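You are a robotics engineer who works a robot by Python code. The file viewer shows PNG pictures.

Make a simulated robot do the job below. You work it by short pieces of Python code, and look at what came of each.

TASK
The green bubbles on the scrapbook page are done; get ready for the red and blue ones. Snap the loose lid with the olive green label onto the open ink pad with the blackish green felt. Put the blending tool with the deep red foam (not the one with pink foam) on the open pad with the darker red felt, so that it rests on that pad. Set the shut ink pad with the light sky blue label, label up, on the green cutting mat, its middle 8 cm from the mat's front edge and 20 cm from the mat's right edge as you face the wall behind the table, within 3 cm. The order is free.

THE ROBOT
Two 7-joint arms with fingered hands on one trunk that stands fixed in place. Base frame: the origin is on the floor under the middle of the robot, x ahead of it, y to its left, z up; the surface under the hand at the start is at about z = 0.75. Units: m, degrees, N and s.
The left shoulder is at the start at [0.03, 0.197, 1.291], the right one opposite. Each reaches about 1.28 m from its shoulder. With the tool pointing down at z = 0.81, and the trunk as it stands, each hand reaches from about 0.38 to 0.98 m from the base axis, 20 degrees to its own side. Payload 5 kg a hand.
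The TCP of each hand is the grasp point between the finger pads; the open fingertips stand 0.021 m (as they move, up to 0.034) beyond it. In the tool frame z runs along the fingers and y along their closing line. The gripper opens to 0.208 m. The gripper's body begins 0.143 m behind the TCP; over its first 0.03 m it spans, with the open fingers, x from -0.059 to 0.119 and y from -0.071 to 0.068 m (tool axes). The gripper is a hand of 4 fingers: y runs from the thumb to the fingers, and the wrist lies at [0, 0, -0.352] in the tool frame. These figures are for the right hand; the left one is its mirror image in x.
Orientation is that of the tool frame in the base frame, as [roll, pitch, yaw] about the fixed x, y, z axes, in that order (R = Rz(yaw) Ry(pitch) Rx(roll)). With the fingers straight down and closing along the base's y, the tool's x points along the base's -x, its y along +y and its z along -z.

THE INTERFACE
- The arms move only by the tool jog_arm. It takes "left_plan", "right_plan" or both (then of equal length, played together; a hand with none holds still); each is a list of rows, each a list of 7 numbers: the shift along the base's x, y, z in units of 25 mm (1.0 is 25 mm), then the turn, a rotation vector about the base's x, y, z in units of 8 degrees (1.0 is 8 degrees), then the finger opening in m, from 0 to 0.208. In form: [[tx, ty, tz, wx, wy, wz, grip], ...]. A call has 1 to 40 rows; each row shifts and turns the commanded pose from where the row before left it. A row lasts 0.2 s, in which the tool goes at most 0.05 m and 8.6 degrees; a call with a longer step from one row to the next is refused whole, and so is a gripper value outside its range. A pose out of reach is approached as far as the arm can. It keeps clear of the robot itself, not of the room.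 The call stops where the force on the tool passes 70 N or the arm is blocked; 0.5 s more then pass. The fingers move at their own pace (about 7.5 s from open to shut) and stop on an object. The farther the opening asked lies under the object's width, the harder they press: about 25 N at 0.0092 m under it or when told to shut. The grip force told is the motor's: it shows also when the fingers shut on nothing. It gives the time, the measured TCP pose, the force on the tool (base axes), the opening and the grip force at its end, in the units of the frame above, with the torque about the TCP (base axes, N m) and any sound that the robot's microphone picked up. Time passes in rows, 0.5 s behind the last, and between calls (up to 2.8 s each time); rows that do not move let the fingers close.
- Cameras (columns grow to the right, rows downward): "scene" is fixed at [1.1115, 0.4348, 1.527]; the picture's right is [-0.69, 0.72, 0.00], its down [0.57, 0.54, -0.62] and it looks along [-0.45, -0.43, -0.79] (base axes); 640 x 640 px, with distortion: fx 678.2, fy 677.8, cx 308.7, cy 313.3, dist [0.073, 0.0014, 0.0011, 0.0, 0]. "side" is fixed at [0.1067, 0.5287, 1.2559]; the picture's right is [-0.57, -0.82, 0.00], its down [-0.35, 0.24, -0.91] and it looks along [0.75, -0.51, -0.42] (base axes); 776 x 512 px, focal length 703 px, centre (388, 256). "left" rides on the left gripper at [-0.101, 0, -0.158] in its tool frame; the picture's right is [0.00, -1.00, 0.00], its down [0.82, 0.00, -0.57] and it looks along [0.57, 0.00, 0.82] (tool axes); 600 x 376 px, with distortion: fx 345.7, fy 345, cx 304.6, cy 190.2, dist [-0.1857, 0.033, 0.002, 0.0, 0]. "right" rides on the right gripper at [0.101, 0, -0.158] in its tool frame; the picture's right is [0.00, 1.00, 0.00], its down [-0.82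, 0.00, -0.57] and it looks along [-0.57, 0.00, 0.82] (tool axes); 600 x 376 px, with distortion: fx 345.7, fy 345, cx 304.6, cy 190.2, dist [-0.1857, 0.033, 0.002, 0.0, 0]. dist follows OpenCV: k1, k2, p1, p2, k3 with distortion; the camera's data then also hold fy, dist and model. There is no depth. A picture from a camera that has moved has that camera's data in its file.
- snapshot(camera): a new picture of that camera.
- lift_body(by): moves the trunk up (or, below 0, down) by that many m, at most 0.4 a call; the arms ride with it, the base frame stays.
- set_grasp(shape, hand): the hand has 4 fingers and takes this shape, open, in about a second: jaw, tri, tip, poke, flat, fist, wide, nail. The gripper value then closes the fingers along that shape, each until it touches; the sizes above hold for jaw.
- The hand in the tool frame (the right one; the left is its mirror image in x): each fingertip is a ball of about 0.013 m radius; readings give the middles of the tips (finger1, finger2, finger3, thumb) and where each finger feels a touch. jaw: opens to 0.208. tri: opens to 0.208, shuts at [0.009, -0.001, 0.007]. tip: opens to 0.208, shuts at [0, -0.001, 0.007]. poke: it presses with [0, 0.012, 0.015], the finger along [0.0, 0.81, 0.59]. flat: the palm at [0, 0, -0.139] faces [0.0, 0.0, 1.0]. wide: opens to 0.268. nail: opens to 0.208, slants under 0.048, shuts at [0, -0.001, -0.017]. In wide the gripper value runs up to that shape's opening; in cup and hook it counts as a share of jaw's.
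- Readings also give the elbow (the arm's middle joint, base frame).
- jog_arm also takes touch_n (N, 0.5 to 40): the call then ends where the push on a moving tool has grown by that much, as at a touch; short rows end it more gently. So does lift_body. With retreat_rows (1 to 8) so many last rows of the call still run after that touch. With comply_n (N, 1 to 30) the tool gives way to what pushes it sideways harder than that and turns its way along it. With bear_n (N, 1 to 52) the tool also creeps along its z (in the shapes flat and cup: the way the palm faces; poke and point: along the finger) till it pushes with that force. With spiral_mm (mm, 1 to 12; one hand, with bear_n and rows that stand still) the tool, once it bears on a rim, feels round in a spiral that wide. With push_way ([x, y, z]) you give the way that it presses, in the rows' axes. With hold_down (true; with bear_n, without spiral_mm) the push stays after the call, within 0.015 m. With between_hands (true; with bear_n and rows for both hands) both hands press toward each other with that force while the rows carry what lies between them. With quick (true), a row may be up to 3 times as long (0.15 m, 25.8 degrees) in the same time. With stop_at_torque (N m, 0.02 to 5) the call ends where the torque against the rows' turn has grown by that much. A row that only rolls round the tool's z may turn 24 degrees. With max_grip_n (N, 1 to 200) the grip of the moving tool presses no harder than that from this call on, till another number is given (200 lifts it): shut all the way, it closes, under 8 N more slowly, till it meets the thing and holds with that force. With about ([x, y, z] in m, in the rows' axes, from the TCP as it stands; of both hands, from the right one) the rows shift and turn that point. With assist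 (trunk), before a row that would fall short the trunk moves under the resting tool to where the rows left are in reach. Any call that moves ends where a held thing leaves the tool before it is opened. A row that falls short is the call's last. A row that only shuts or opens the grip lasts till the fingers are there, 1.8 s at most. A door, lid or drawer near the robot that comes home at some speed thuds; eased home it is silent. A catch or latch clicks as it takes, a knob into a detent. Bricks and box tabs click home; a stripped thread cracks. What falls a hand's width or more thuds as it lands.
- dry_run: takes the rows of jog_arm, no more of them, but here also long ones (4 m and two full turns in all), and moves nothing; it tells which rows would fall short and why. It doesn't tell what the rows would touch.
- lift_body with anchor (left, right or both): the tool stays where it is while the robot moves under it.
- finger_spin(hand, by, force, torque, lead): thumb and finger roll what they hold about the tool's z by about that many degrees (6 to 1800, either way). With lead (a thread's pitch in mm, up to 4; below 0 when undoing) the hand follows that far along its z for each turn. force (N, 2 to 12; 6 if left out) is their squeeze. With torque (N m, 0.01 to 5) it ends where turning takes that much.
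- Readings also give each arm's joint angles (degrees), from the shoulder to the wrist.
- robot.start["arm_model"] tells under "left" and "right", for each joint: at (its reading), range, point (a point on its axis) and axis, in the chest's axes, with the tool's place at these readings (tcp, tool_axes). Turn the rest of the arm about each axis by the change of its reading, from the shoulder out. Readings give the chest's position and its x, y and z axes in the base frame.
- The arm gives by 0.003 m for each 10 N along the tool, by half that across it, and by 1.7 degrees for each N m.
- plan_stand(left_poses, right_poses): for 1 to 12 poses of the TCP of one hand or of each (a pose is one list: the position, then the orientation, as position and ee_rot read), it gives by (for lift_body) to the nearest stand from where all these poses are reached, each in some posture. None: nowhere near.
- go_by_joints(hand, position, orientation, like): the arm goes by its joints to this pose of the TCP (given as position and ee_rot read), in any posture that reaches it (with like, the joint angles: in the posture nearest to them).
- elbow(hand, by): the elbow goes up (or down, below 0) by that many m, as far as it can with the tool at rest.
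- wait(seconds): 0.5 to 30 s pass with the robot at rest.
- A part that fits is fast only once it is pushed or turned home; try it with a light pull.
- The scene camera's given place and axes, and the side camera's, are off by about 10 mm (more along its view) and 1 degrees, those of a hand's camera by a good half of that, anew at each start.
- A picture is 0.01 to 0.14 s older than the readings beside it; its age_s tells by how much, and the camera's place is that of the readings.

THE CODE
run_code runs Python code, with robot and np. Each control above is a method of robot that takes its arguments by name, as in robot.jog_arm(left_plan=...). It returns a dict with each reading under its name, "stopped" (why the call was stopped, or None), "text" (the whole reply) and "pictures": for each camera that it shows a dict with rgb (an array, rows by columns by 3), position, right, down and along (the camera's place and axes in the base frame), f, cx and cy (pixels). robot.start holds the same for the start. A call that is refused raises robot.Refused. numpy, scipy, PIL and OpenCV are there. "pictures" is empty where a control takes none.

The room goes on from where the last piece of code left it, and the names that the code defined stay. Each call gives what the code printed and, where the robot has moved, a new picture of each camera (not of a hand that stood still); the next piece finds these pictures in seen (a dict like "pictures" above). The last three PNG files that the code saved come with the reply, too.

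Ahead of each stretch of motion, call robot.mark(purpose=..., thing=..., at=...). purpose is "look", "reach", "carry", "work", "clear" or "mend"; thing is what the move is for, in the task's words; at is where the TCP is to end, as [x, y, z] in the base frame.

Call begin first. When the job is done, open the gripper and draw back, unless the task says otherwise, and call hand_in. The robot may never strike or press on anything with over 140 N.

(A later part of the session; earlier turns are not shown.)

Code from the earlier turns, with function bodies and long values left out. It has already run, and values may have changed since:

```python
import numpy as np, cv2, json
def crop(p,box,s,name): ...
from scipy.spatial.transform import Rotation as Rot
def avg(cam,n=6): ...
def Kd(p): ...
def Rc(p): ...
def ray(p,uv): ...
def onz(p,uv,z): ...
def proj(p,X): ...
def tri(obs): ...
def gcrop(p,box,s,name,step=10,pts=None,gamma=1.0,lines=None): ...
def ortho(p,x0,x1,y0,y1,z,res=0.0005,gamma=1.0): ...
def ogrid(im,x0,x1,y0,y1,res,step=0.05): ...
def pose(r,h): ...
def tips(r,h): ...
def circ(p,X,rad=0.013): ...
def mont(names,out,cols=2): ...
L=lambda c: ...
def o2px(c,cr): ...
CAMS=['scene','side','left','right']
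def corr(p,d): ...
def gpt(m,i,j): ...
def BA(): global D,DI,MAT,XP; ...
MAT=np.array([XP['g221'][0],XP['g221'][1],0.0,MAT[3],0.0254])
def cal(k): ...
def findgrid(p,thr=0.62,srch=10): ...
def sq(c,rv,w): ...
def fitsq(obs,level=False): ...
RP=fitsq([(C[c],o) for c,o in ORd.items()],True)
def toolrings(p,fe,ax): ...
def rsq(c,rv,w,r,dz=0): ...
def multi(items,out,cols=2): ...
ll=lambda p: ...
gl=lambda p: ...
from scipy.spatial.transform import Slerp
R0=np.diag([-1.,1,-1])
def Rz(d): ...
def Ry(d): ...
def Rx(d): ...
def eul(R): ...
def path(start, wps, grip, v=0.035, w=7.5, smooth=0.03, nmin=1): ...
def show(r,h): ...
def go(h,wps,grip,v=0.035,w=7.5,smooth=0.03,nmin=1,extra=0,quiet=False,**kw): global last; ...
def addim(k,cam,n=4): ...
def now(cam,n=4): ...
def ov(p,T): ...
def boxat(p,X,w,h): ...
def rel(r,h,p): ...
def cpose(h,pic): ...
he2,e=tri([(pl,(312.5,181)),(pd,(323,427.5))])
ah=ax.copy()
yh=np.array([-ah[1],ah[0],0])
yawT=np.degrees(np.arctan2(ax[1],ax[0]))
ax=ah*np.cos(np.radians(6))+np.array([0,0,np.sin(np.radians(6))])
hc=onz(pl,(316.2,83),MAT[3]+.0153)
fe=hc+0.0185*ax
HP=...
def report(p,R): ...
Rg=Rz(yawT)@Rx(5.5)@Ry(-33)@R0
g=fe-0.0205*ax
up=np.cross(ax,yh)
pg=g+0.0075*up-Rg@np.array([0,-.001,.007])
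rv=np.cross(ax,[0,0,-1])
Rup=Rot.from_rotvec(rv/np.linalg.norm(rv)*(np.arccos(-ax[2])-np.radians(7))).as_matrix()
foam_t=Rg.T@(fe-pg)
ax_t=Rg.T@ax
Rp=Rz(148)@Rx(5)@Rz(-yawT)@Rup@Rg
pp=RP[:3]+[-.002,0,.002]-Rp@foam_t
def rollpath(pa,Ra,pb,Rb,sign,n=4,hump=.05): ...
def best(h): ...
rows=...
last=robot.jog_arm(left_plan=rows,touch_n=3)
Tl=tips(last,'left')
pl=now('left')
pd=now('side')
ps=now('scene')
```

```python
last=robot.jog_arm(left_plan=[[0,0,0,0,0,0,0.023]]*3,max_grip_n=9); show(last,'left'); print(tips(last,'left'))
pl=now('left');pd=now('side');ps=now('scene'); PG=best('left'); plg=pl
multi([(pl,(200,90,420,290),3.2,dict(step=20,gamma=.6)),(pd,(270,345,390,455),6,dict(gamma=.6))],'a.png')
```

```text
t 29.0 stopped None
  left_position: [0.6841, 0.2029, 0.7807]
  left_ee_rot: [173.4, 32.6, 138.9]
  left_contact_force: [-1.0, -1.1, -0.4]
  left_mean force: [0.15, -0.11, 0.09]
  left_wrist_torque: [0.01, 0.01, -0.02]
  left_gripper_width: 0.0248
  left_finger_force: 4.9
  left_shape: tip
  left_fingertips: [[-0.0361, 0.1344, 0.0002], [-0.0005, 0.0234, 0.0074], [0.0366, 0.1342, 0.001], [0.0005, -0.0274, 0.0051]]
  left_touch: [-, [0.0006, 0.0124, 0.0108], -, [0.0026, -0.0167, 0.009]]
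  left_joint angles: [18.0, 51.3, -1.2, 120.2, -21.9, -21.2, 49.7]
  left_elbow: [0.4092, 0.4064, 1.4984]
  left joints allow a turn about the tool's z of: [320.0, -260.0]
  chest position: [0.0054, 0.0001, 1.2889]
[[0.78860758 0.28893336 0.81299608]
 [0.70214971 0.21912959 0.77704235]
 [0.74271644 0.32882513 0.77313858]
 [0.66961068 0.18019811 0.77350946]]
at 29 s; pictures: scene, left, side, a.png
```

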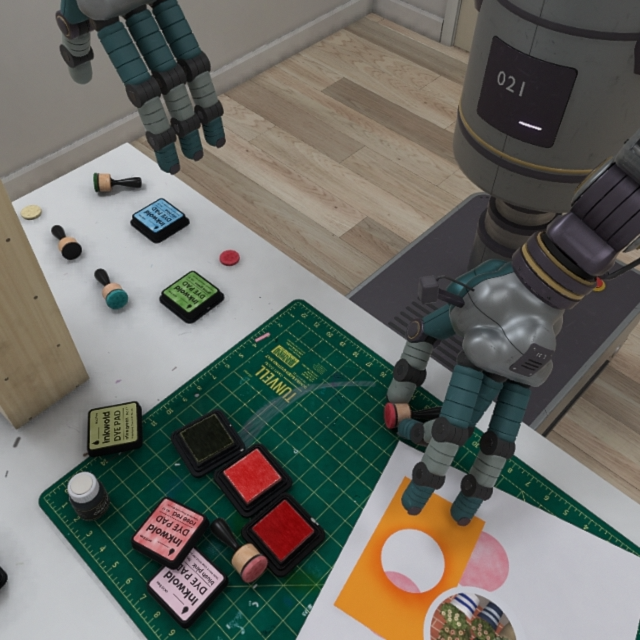

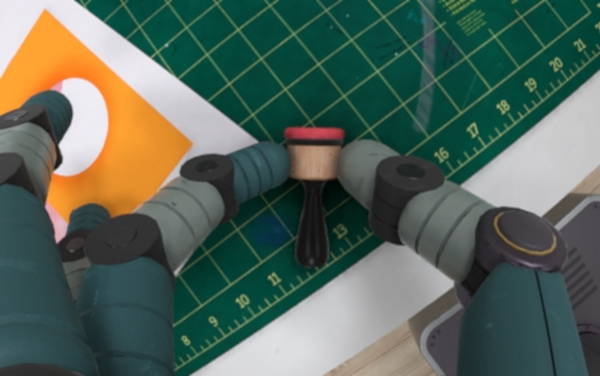

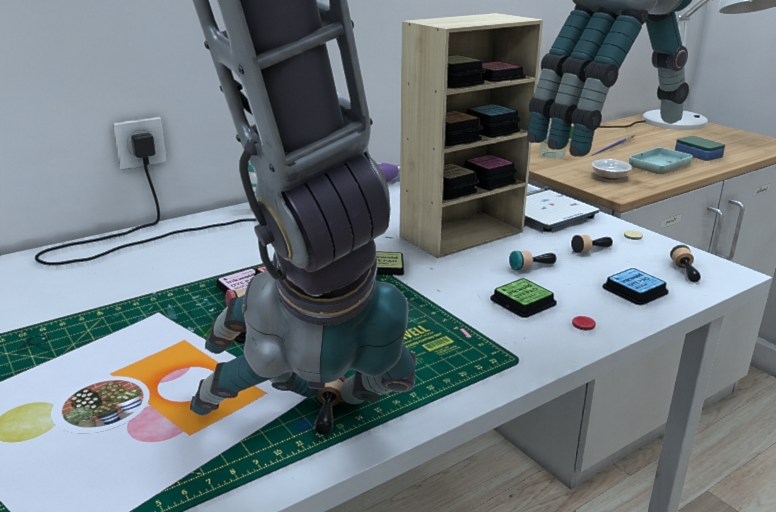

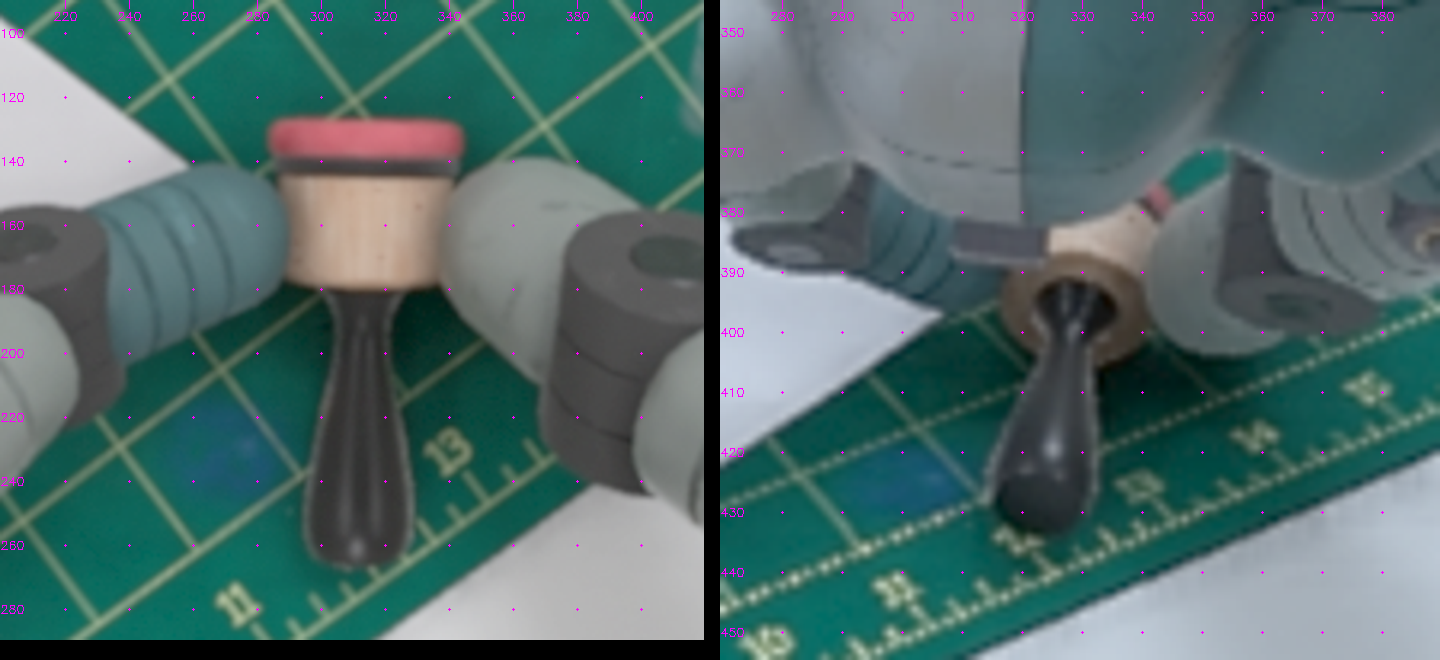

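```python
robot.mark(purpose='carry',thing='blending tool with the deep red foam',at=pp.round(3).tolist())
last=robot.jog_arm(left_plan=[[0,0,z/.025,0,0,0,0.017] for z in (.003,.006,.008,.008,.005)],max_grip_n=9); show(last,'left')
pl=now('left');pd=now('side');ps=now('scene')
multi([(pl,(200,90,420,290),3.2,dict(step=20,gamma=.6)),(pd,(270,335,390,445),6,dict(gamma=.6)),(ps,(350,350,470,450),6,dict(gamma=.6))],'a.png')
```

```text
t 30.5 stopped None
  left_position: [0.6823, 0.2037, 0.8115]
  left_ee_rot: [173.4, 32.6, 138.9]
  left_contact_force: [-0.3, 0.5, -0.3]
  left_wrist_torque: [0.01, 0.02, -0.01]
  left_gripper_width: 0.0246
  left_finger_force: 9.0
  left_shape: tip
  left_fingertips: [[-0.0364, 0.1253, 0.0045], [-0.0005, 0.0234, 0.0074], [0.0368, 0.126, 0.0062], [0.0001, -0.0277, 0.0046]]
  left_touch: [-, [0.0013, 0.0126, 0.0113], -, [0.0022, -0.0149, 0.0091]]
  left_joint angles: [17.4, 47.6, -0.7, 122.1, -21.2, -19.2, 49.9]
  left_elbow: [0.3928, 0.4045, 1.5252]
  left joints allow a turn about the tool's z of: [320.0, -260.0]
  chest position: [0.0053, 0.0, 1.2889]
at 30 s; pictures: scene, left, side, a.png
```

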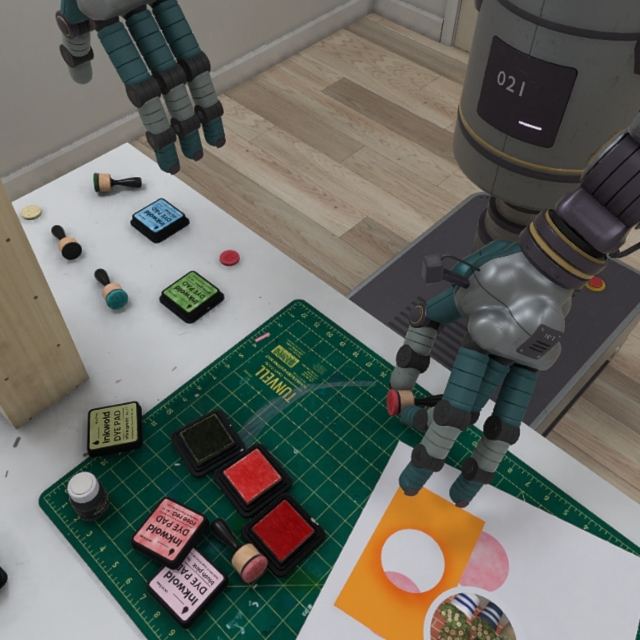

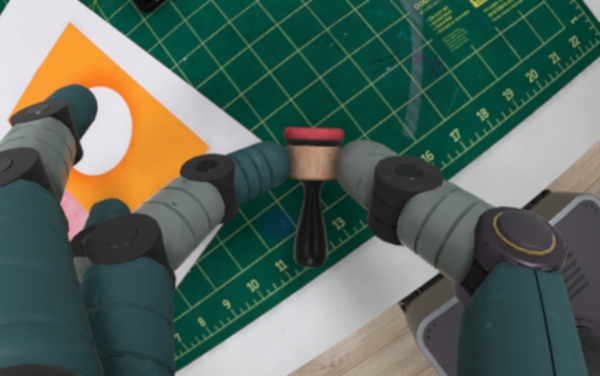

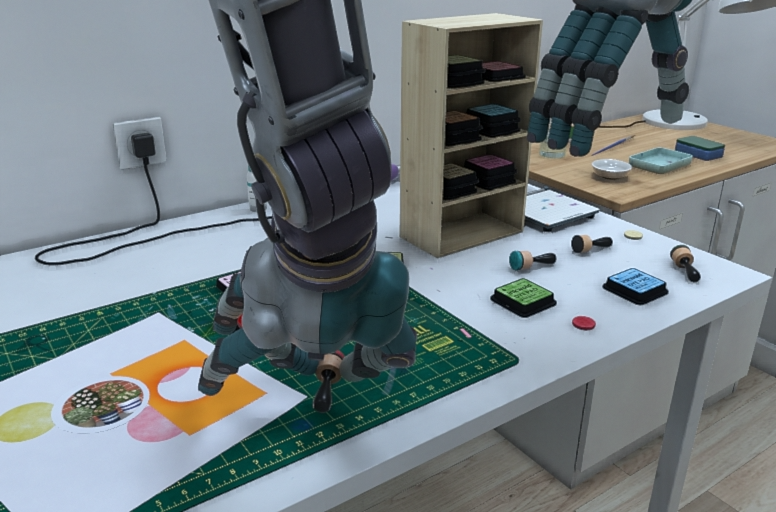

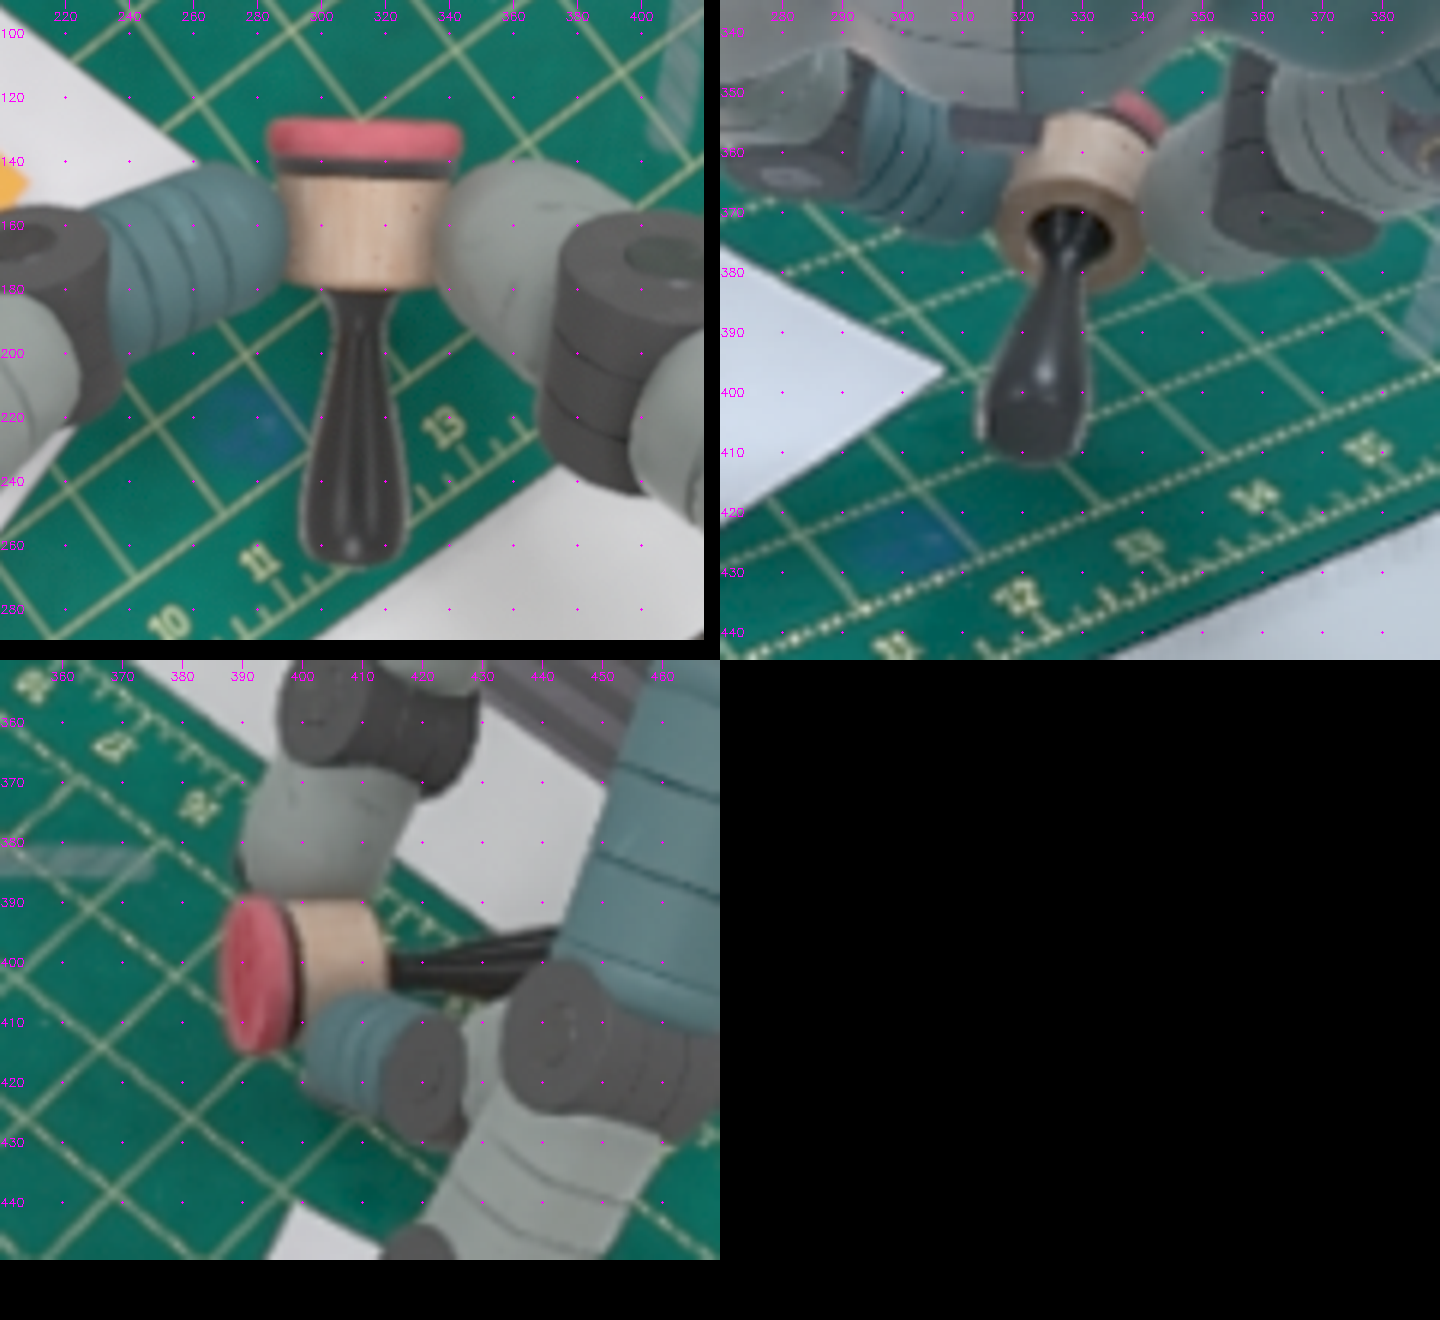

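```python
foam_t=PG[1].T@(fe-PG[0]); ax_t=PG[1].T@ax
pp=RP[:3]+[-.002,0,.002]-Rp@foam_t
st=best('left')
W=rollpath(st[0]+[0,0,.025],st[1],pp+[0,0,.055],Rp,1,n=8,hump=.025)
rows=path(st,[(st[0]+[0,0,.025],st[1])]+W+[(pp+[0,0,.03],Rp)],.017,v=.02,w=8,smooth=.02)
print(len(rows))
p,R=st; mn={}
for row in rows:
    p=p+np.array(row[:3])*.025; R=Rot.from_rotvec(np.radians(8*np.array(row[3:6]))).as_matrix()@R
    for k,q in dict(HP,handle=foam_t-.078*ax_t,knuckle=[0,-.1,-.07]).items(): mn[k]=min(mn.get(k,9),round((p+R@q)[2]-MAT[3],3))
print(mn)
d=robot.dry_run(left_plan=rows); print(d['text'])
if 'every row is in reach' in d['text'] and min(mn.values())>0.025:
    robot.mark(purpose='carry',thing='blending tool with the deep red foam',at=pp.round(3).tolist())
    last=robot.jog_arm(left_plan=rows); show(last,'left'); print(pp,eul(Rp))
    pl=addim('l4','left');pd=now('side');ps=now('scene'); p,R=best('left')
    f=p+R@foam_t;a=R@ax_t; print(p,f,a)
    multi([(pl,(200,60,420,290),3.2,dict(step=20,gamma=.6,lines=toolrings(pl,f,a)))]+[(q,boxat(q,f+[0,0,.02],120,120),6,dict(gamma=.6,lines=toolrings(q,f,a))) for q in (pd,ps)],'a.png')
```

```text
26
{'thumb': np.float64(0.061), 'tnail': np.float64(0.04), 'fing': np.float64(0.065), 'fnail': np.float64(0.048), 'spare': np.float64(0.06), 'spare_up': np.float64(0.053), 'cam': np.float64(0.053), 'body': np.float64(0.156), 'handle': np.float64(0.049), 'knuckle': np.float64(0.093)}
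every row is in reach
left fingertips at the last pose, as now bent (base frame): [[0.801, 0.112, 0.803], [0.883, 0.18, 0.823], [0.838, 0.09, 0.864], [0.912, 0.221, 0.82]]
t 36.1 stopped None
  left_position: [0.8925, 0.2029, 0.825]
  left_ee_rot: [170.9, -56.1, -29.6]
  left_contact_force: [-0.5, -0.3, -0.8]
  left_wrist_torque: [0.02, 0.01, 0.0]
  left_gripper_width: 0.0246
  left_finger_force: 8.9
  left_shape: tip
  left_fingertips: [[-0.0364, 0.1253, 0.0045], [-0.0005, 0.0234, 0.0074], [0.0368, 0.126, 0.0062], [0.0001, -0.0277, 0.0046]]
  left_touch: [-, [0.0011, 0.0144, 0.011], -, [0.0008, -0.0152, 0.0088]]
  left_joint angles: [15.7, 62.8, -11.2, 89.4, -77.7, -41.0, -62.0]
  left_elbow: [0.4552, 0.3786, 1.4163]
  left joints allow a turn about the tool's z of: [160.0, -230.0]
  chest position: [0.0065, 0.0016, 1.2896]
[0.89027533 0.2045062  0.79545545] [170.87, -56.15, -29.92]
[0.89242907 0.20360625 0.8257739 ] [0.90023118 0.19569098 0.8001985 ] [-0.15513701 -0.01077512 -0.9878342 ]
at 36 s; pictures: scene, left, side, a.png
```

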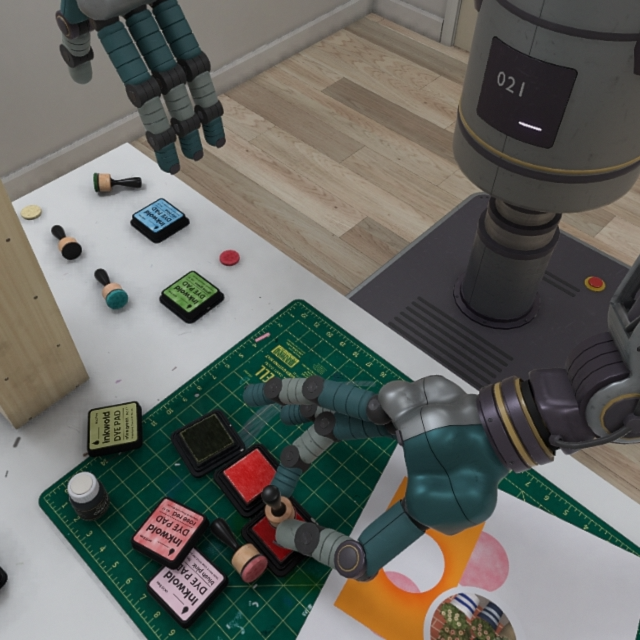

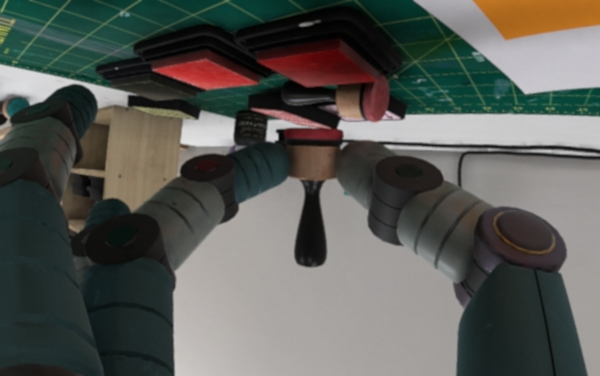

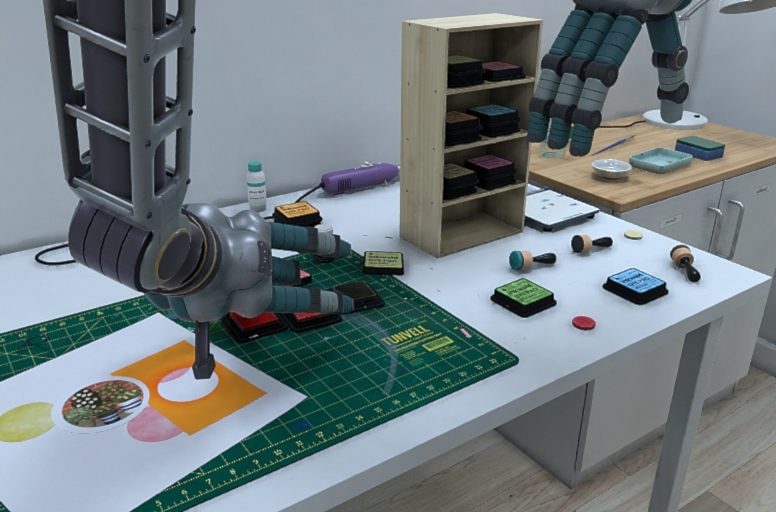

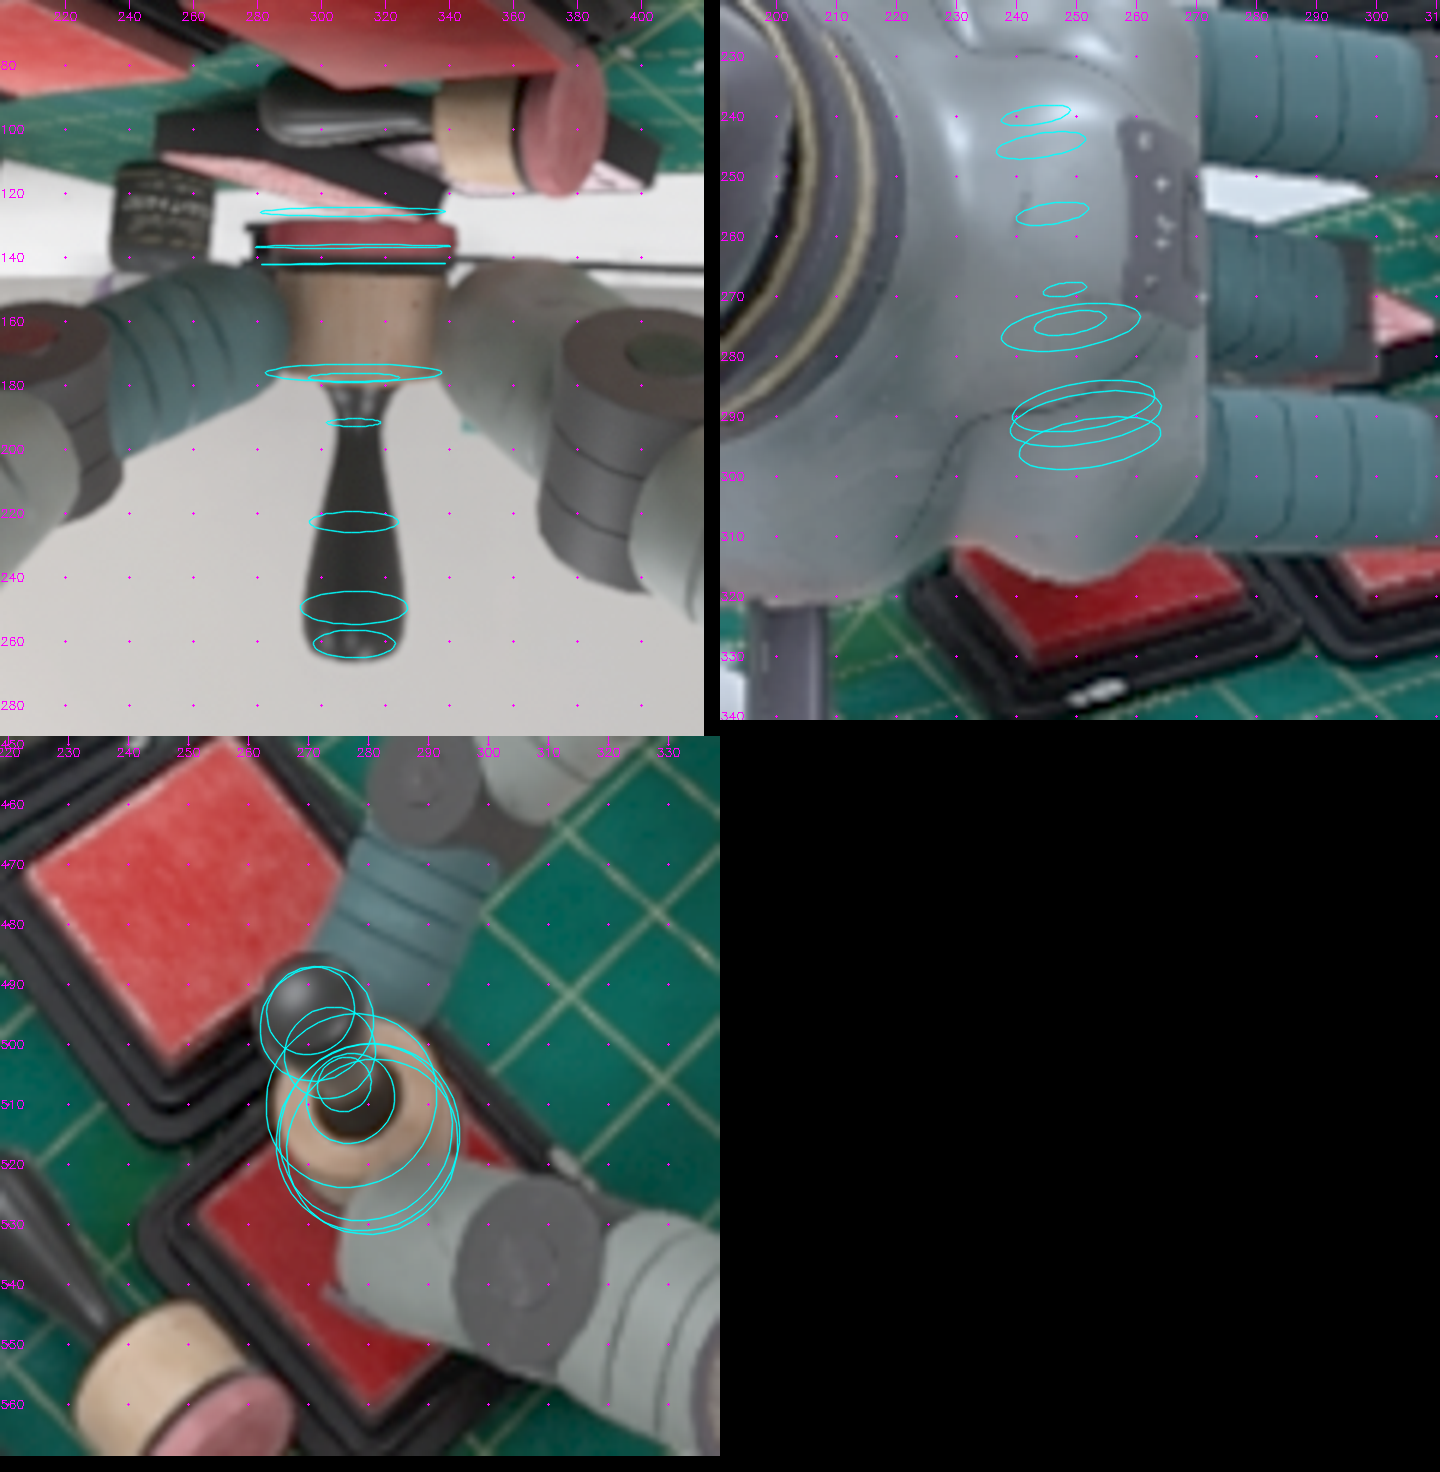

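```python
rows=[[-.00075/.025,0.00025/.025,-.005/.025,0,0,0,.017]]*4+[[0,0,-.003/.025,0,0,0,.017]]*2+[[0,0,-.0012/.025,0,0,0,.017]]*8
last=robot.jog_arm(left_plan=rows,touch_n=2.5); show(last,'left')
pl=now('left');pd=now('side');ps=now('scene'); p,R=best('left')
f=p+R@foam_t;a=R@ax_t; print(p,f,a); print(tips(last,'left'))
multi([(pl,(200,60,420,290),3.2,dict(step=20,gamma=.6))]+[(q,boxat(q,f+[0,0,.02],120,120),6,dict(gamma=.6)) for q in (ps,)],'a.png')
```

```text
t 39.2 stopped stopped in row 13 (left hand): the force on the tool changed by as much as was asked; the commanded pose now lies on the row's line, as far along as the tool got
  left_position: [0.8877, 0.2043, 0.7943]
  left_ee_rot: [170.8, -56.0, -30.0]
  left_contact_force: [1.3, 0.7, -0.3]
  left_wrist_torque: [-0.03, 0.01, 0.0]
  left_gripper_width: 0.0248
  left_finger_force: 9.2
  left_shape: tip
  left_fingertips: [[-0.0364, 0.1253, 0.0045], [-0.0005, 0.0234, 0.0074], [0.0368, 0.126, 0.0062], [0.0001, -0.0277, 0.0046]]
  left_touch: [-, [0.0026, 0.0127, 0.0105], -, [0.0021, -0.0136, 0.0087]]
  left_joint angles: [16.8, 66.1, -11.2, 87.0, -77.7, -41.8, -63.0]
  left_elbow: [0.4619, 0.3816, 1.3901]
  left joints allow a turn about the tool's z of: [150.0, -230.0]
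  chest position: [0.0065, 0.0016, 1.2896]
  stopped in row 13 (left hand): the force on the tool changed by as much as was asked; the commanded pose now lies on the row's line, as far along as the tool got
[0.88891994 0.20505909 0.79355193] [0.89661468 0.19712372 0.76795024] [-0.15690639 -0.00790633 -0.98758183]
[[0.79667473 0.1131999  0.77284141]
 [0.87787535 0.1819337  0.79189275]
 [0.83276677 0.09125041 0.83265114]
 [0.90749237 0.22359739 0.7893672 ]]
at 39 s; pictures: scene, left, side, a.png
```

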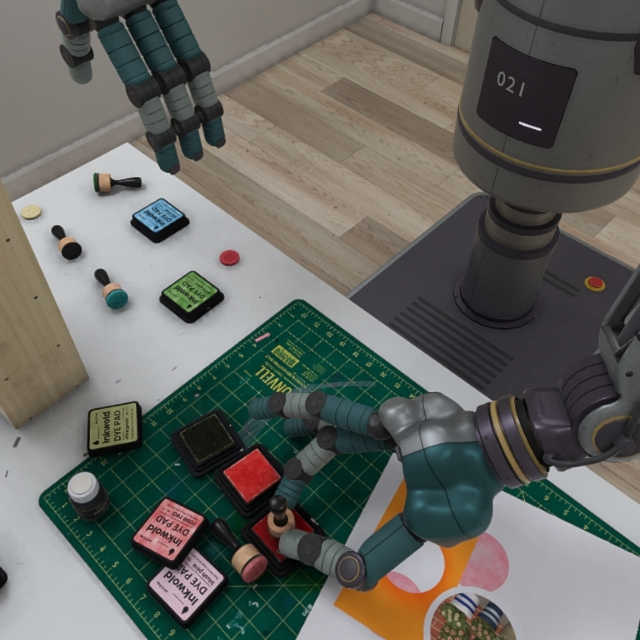

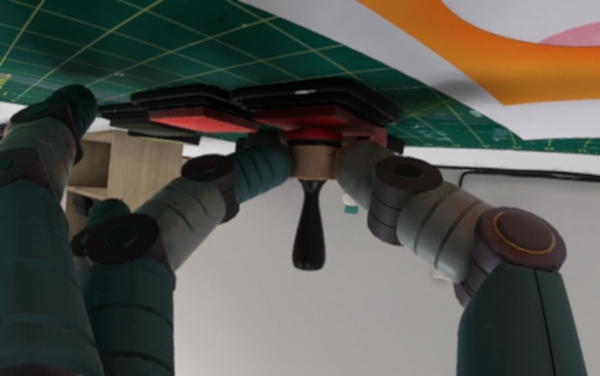

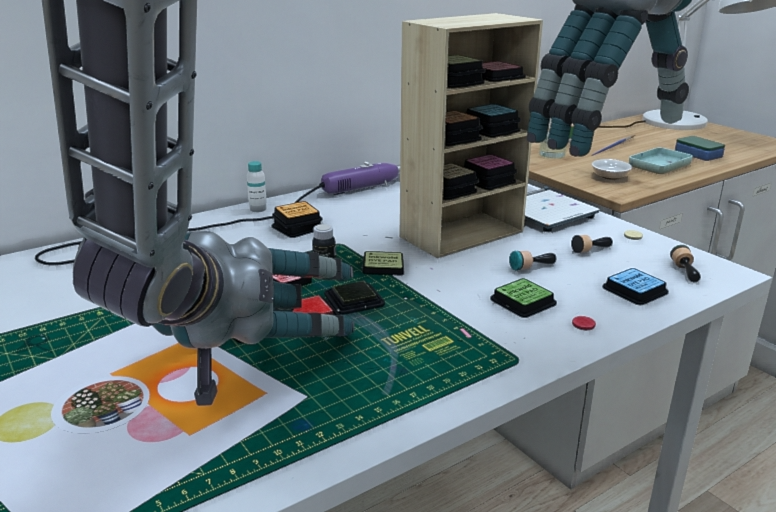

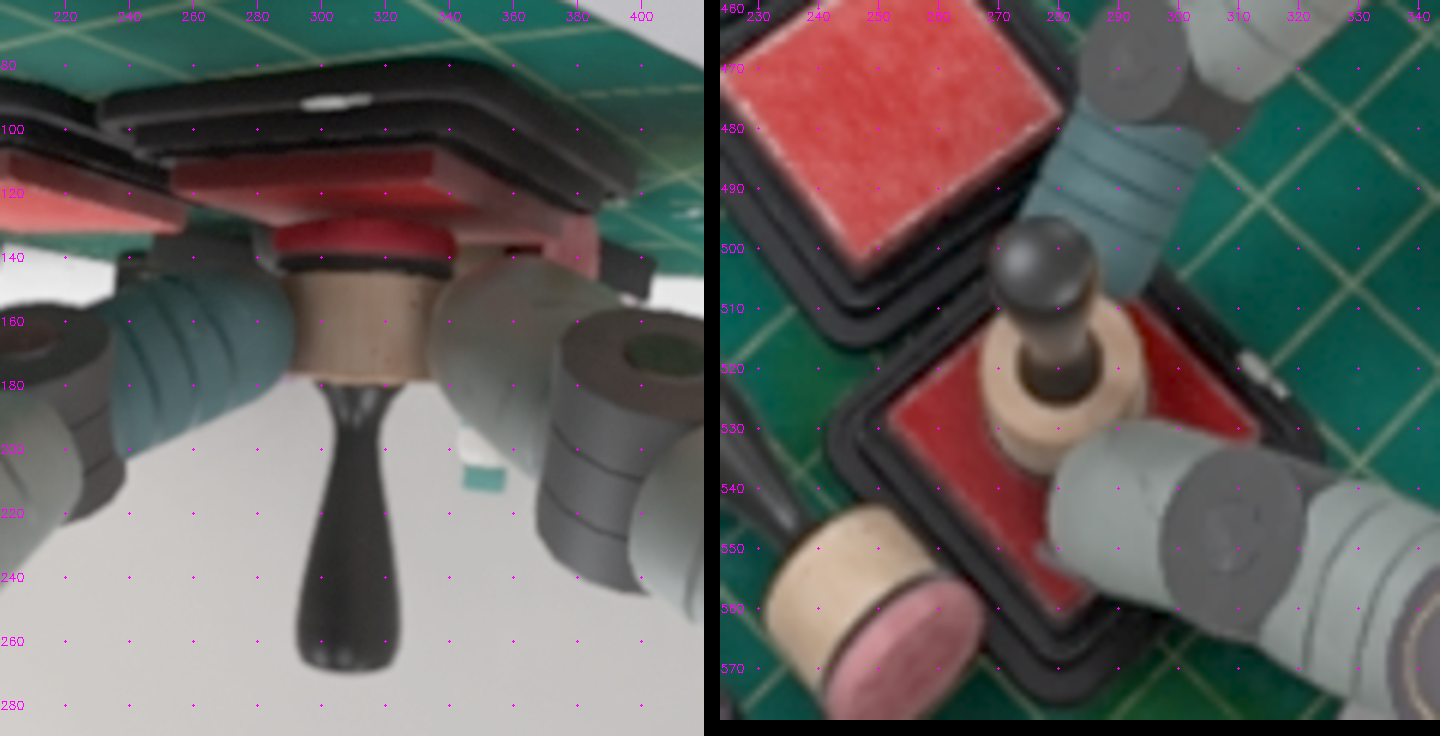

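```python
st=best('left'); zt=st[1][:,2]; k=np.cross(zt,[0,0,-1]);k/=np.linalg.norm(k)
Rpark=Rot.from_rotvec(k*np.radians(33)).as_matrix()@st[1]; park=np.array([0.78,0.47,1.0])
rows=[[0]*6+[.046]]+path(st,[(st[0]-0.07*zt,st[1])],.046,v=.014)[:-1]
pe=st[0]+np.sum(np.array(rows)[:,:3],0)*.025
rows+=path((pe,st[1]),[(park,Rpark)],.046,v=.03)
d=robot.dry_run(left_plan=rows); print(d['text'])
if 'every row is in reach' in d['text']:
    robot.mark(purpose='clear',thing='blending tool with the deep red foam',at=park.tolist())
    last=robot.jog_arm(left_plan=rows); show(last,'left')
    pd=now('side');ps=now('scene'); f=np.array([.898,.197,.768]);a=np.array([0,0,-1.])
    multi([(q,boxat(q,f+[0,0,.02],120,120),6,dict(gamma=.6,lines=toolrings(q,f,a)[:1]+toolrings(q,f,a)[-1:])) for q in (pd,ps)],'a.png')
```

```text
every row is in reach
left fingertips at the last pose, as now bent (base frame): [[0.681, 0.385, 0.987], [0.769, 0.448, 0.994], [0.737, 0.346, 1.015], [0.797, 0.489, 0.995]]
t 45.0 stopped None
  left_position: [0.7788, 0.4662, 1.0]
  left_ee_rot: [177.2, -23.3, -34.2]
  left_contact_force: [-0.8, -0.5, -0.3]
  left_wrist_torque: [0.02, -0.01, 0.03]
  left_gripper_width: 0.0463
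  left_finger_force: 0.1
  left_shape: tip
  left_fingertips: [[-0.0366, 0.1611, -0.0168], [-0.0007, 0.037, 0.0082], [0.0374, 0.1642, -0.0193], [0.0005, -0.0385, 0.0046]]
  left_joint angles: [-1.9, 44.8, -46.3, 85.6, -131.3, -50.9, -6.8]
  left_elbow: [0.3874, 0.3226, 1.5824]
  left joints allow a turn about the tool's z of: [180.0, -190.0]
  chest position: [0.0062, 0.002, 1.2896]
at 45 s; pictures: scene, left, side, a.png
```

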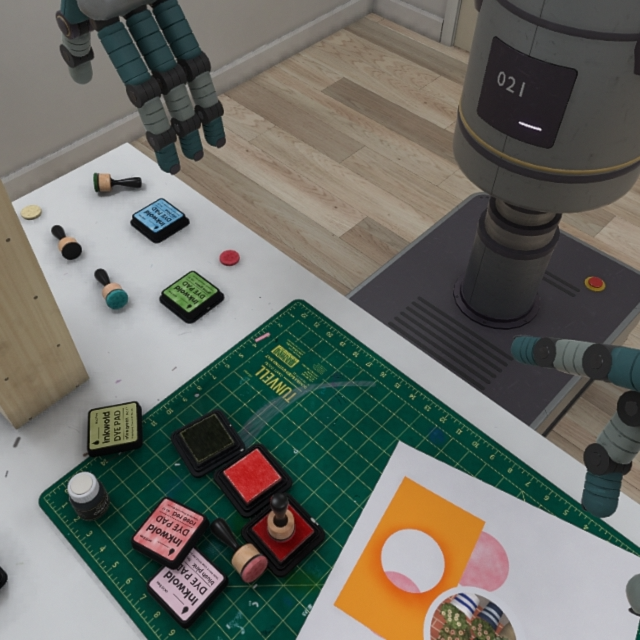

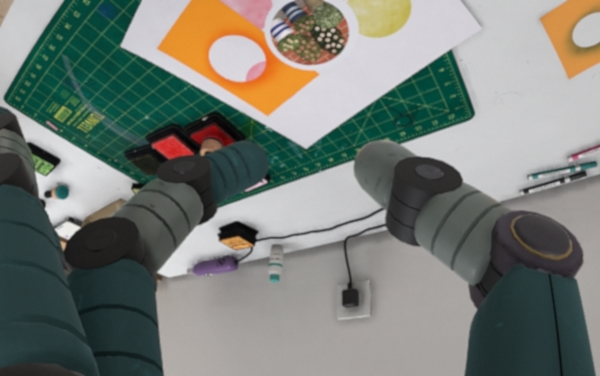

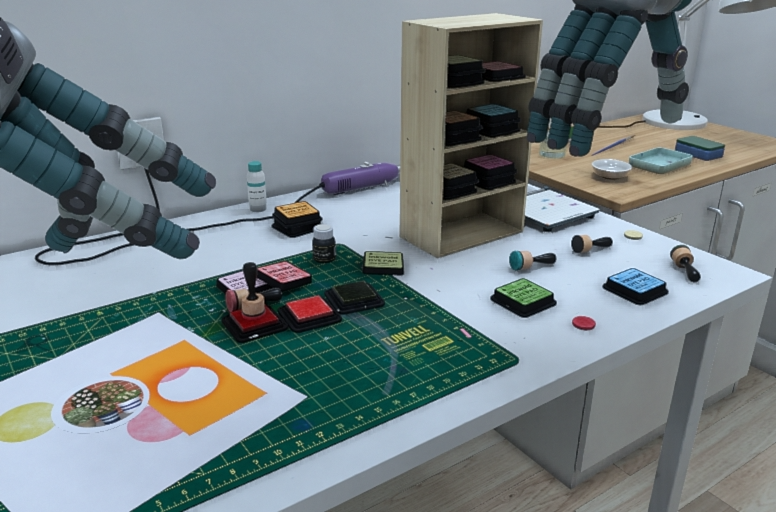

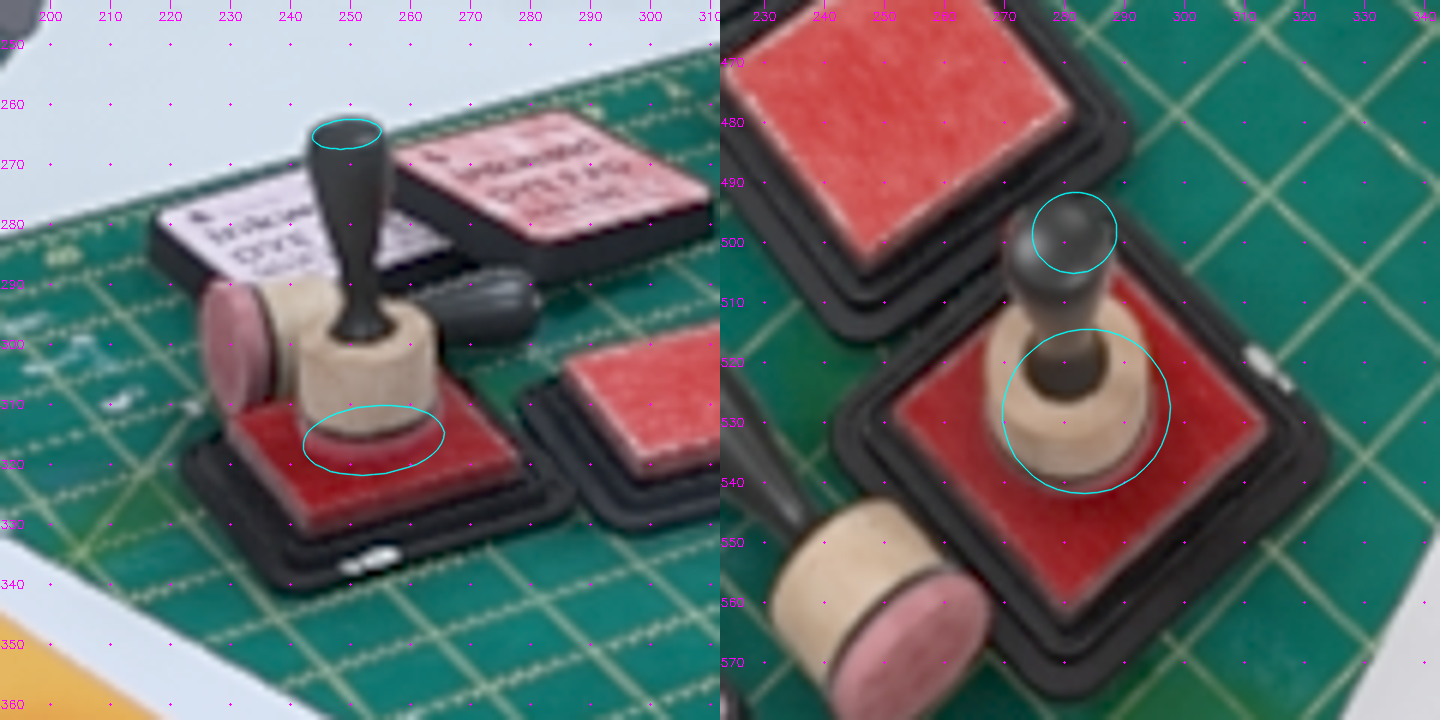

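```python
C={c:cal(c) for c in CAMS}
OB=dict(side=[(607.6,277.4),(632.6,267.6),(664.8,282.4),(640.1,293.2)],right=[(281.4,61.5),(230.3,62.0),(225.0,8.3),(280.2,7.0)])
BP=fitsq([(C[c],o) for c,o in OB.items()],True)
Rb=Rz(np.degrees(BP[5]))@R0; ZT=0.7502
pb=np.array([BP[0],BP[1],ZT+0.0245])
robot.mark(purpose='reach',thing='shut ink pad with the light sky blue label',at=pb.round(3).tolist())
rows=path(best('right'),[(pb+[0,0,.08],Rb),(pb+[0,0,.028],Rb)],0.086,nmin=20)
last=robot.jog_arm(right_plan=rows); show(last,'right')
pr=addim('r1','right');pd=now('side');ps=now('scene'); p,R=best('right'); print(p,pb)
Tr=p+np.array(last['right_fingertips'])@R.T
gcrop(pr,(0,0,600,376),2.4,'a.png',step=50,lines=ov(pr,Tr)+[proj(pr,rsq(BP[:3],BP[3:6],BP[6],.003))],gamma=.7)
multi([(q,boxat(q,p,170,140),4.2,dict(gamma=.7,step=20,lines=ov(q,Tr))) for q in (ps,pd)],'b.png')
```

```text
c [ 0.6706 -0.3313  0.7674] rpy [-0.  -0.  -0.4] w 0.0595 rms 0.27
t 50.1 stopped None
  right_position: [0.6709, -0.3316, 0.8053]
  right_ee_rot: [-179.9, 0.1, 179.9]
  right_contact_force: [0.2, 0.4, -0.3]
  right_wrist_torque: [0.01, -0.05, -0.02]
  right_gripper_width: 0.0863
  right_finger_force: 0.1
  right_shape: jaw
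  right_fingertips: [[0.0374, 0.0553, 0.0083], [-0.0008, 0.0564, 0.008], [-0.0367, 0.0558, 0.0075], [0.001, -0.0579, 0.0055]]
  right_joint angles: [6.7, 49.9, -11.5, 99.3, -23.1, 28.2, -83.8]
  right_elbow: [0.4171, -0.3435, 1.5305]
  right joints allow a turn about the tool's z of: [320.0, -120.0]
  chest position: [0.0063, 0.0018, 1.2896]
[ 0.6703221  -0.33203231  0.80582541] [ 0.67059094 -0.33129173  0.7747    ]
at 50 s; pictures: scene, right, side, a.png, b.png
```

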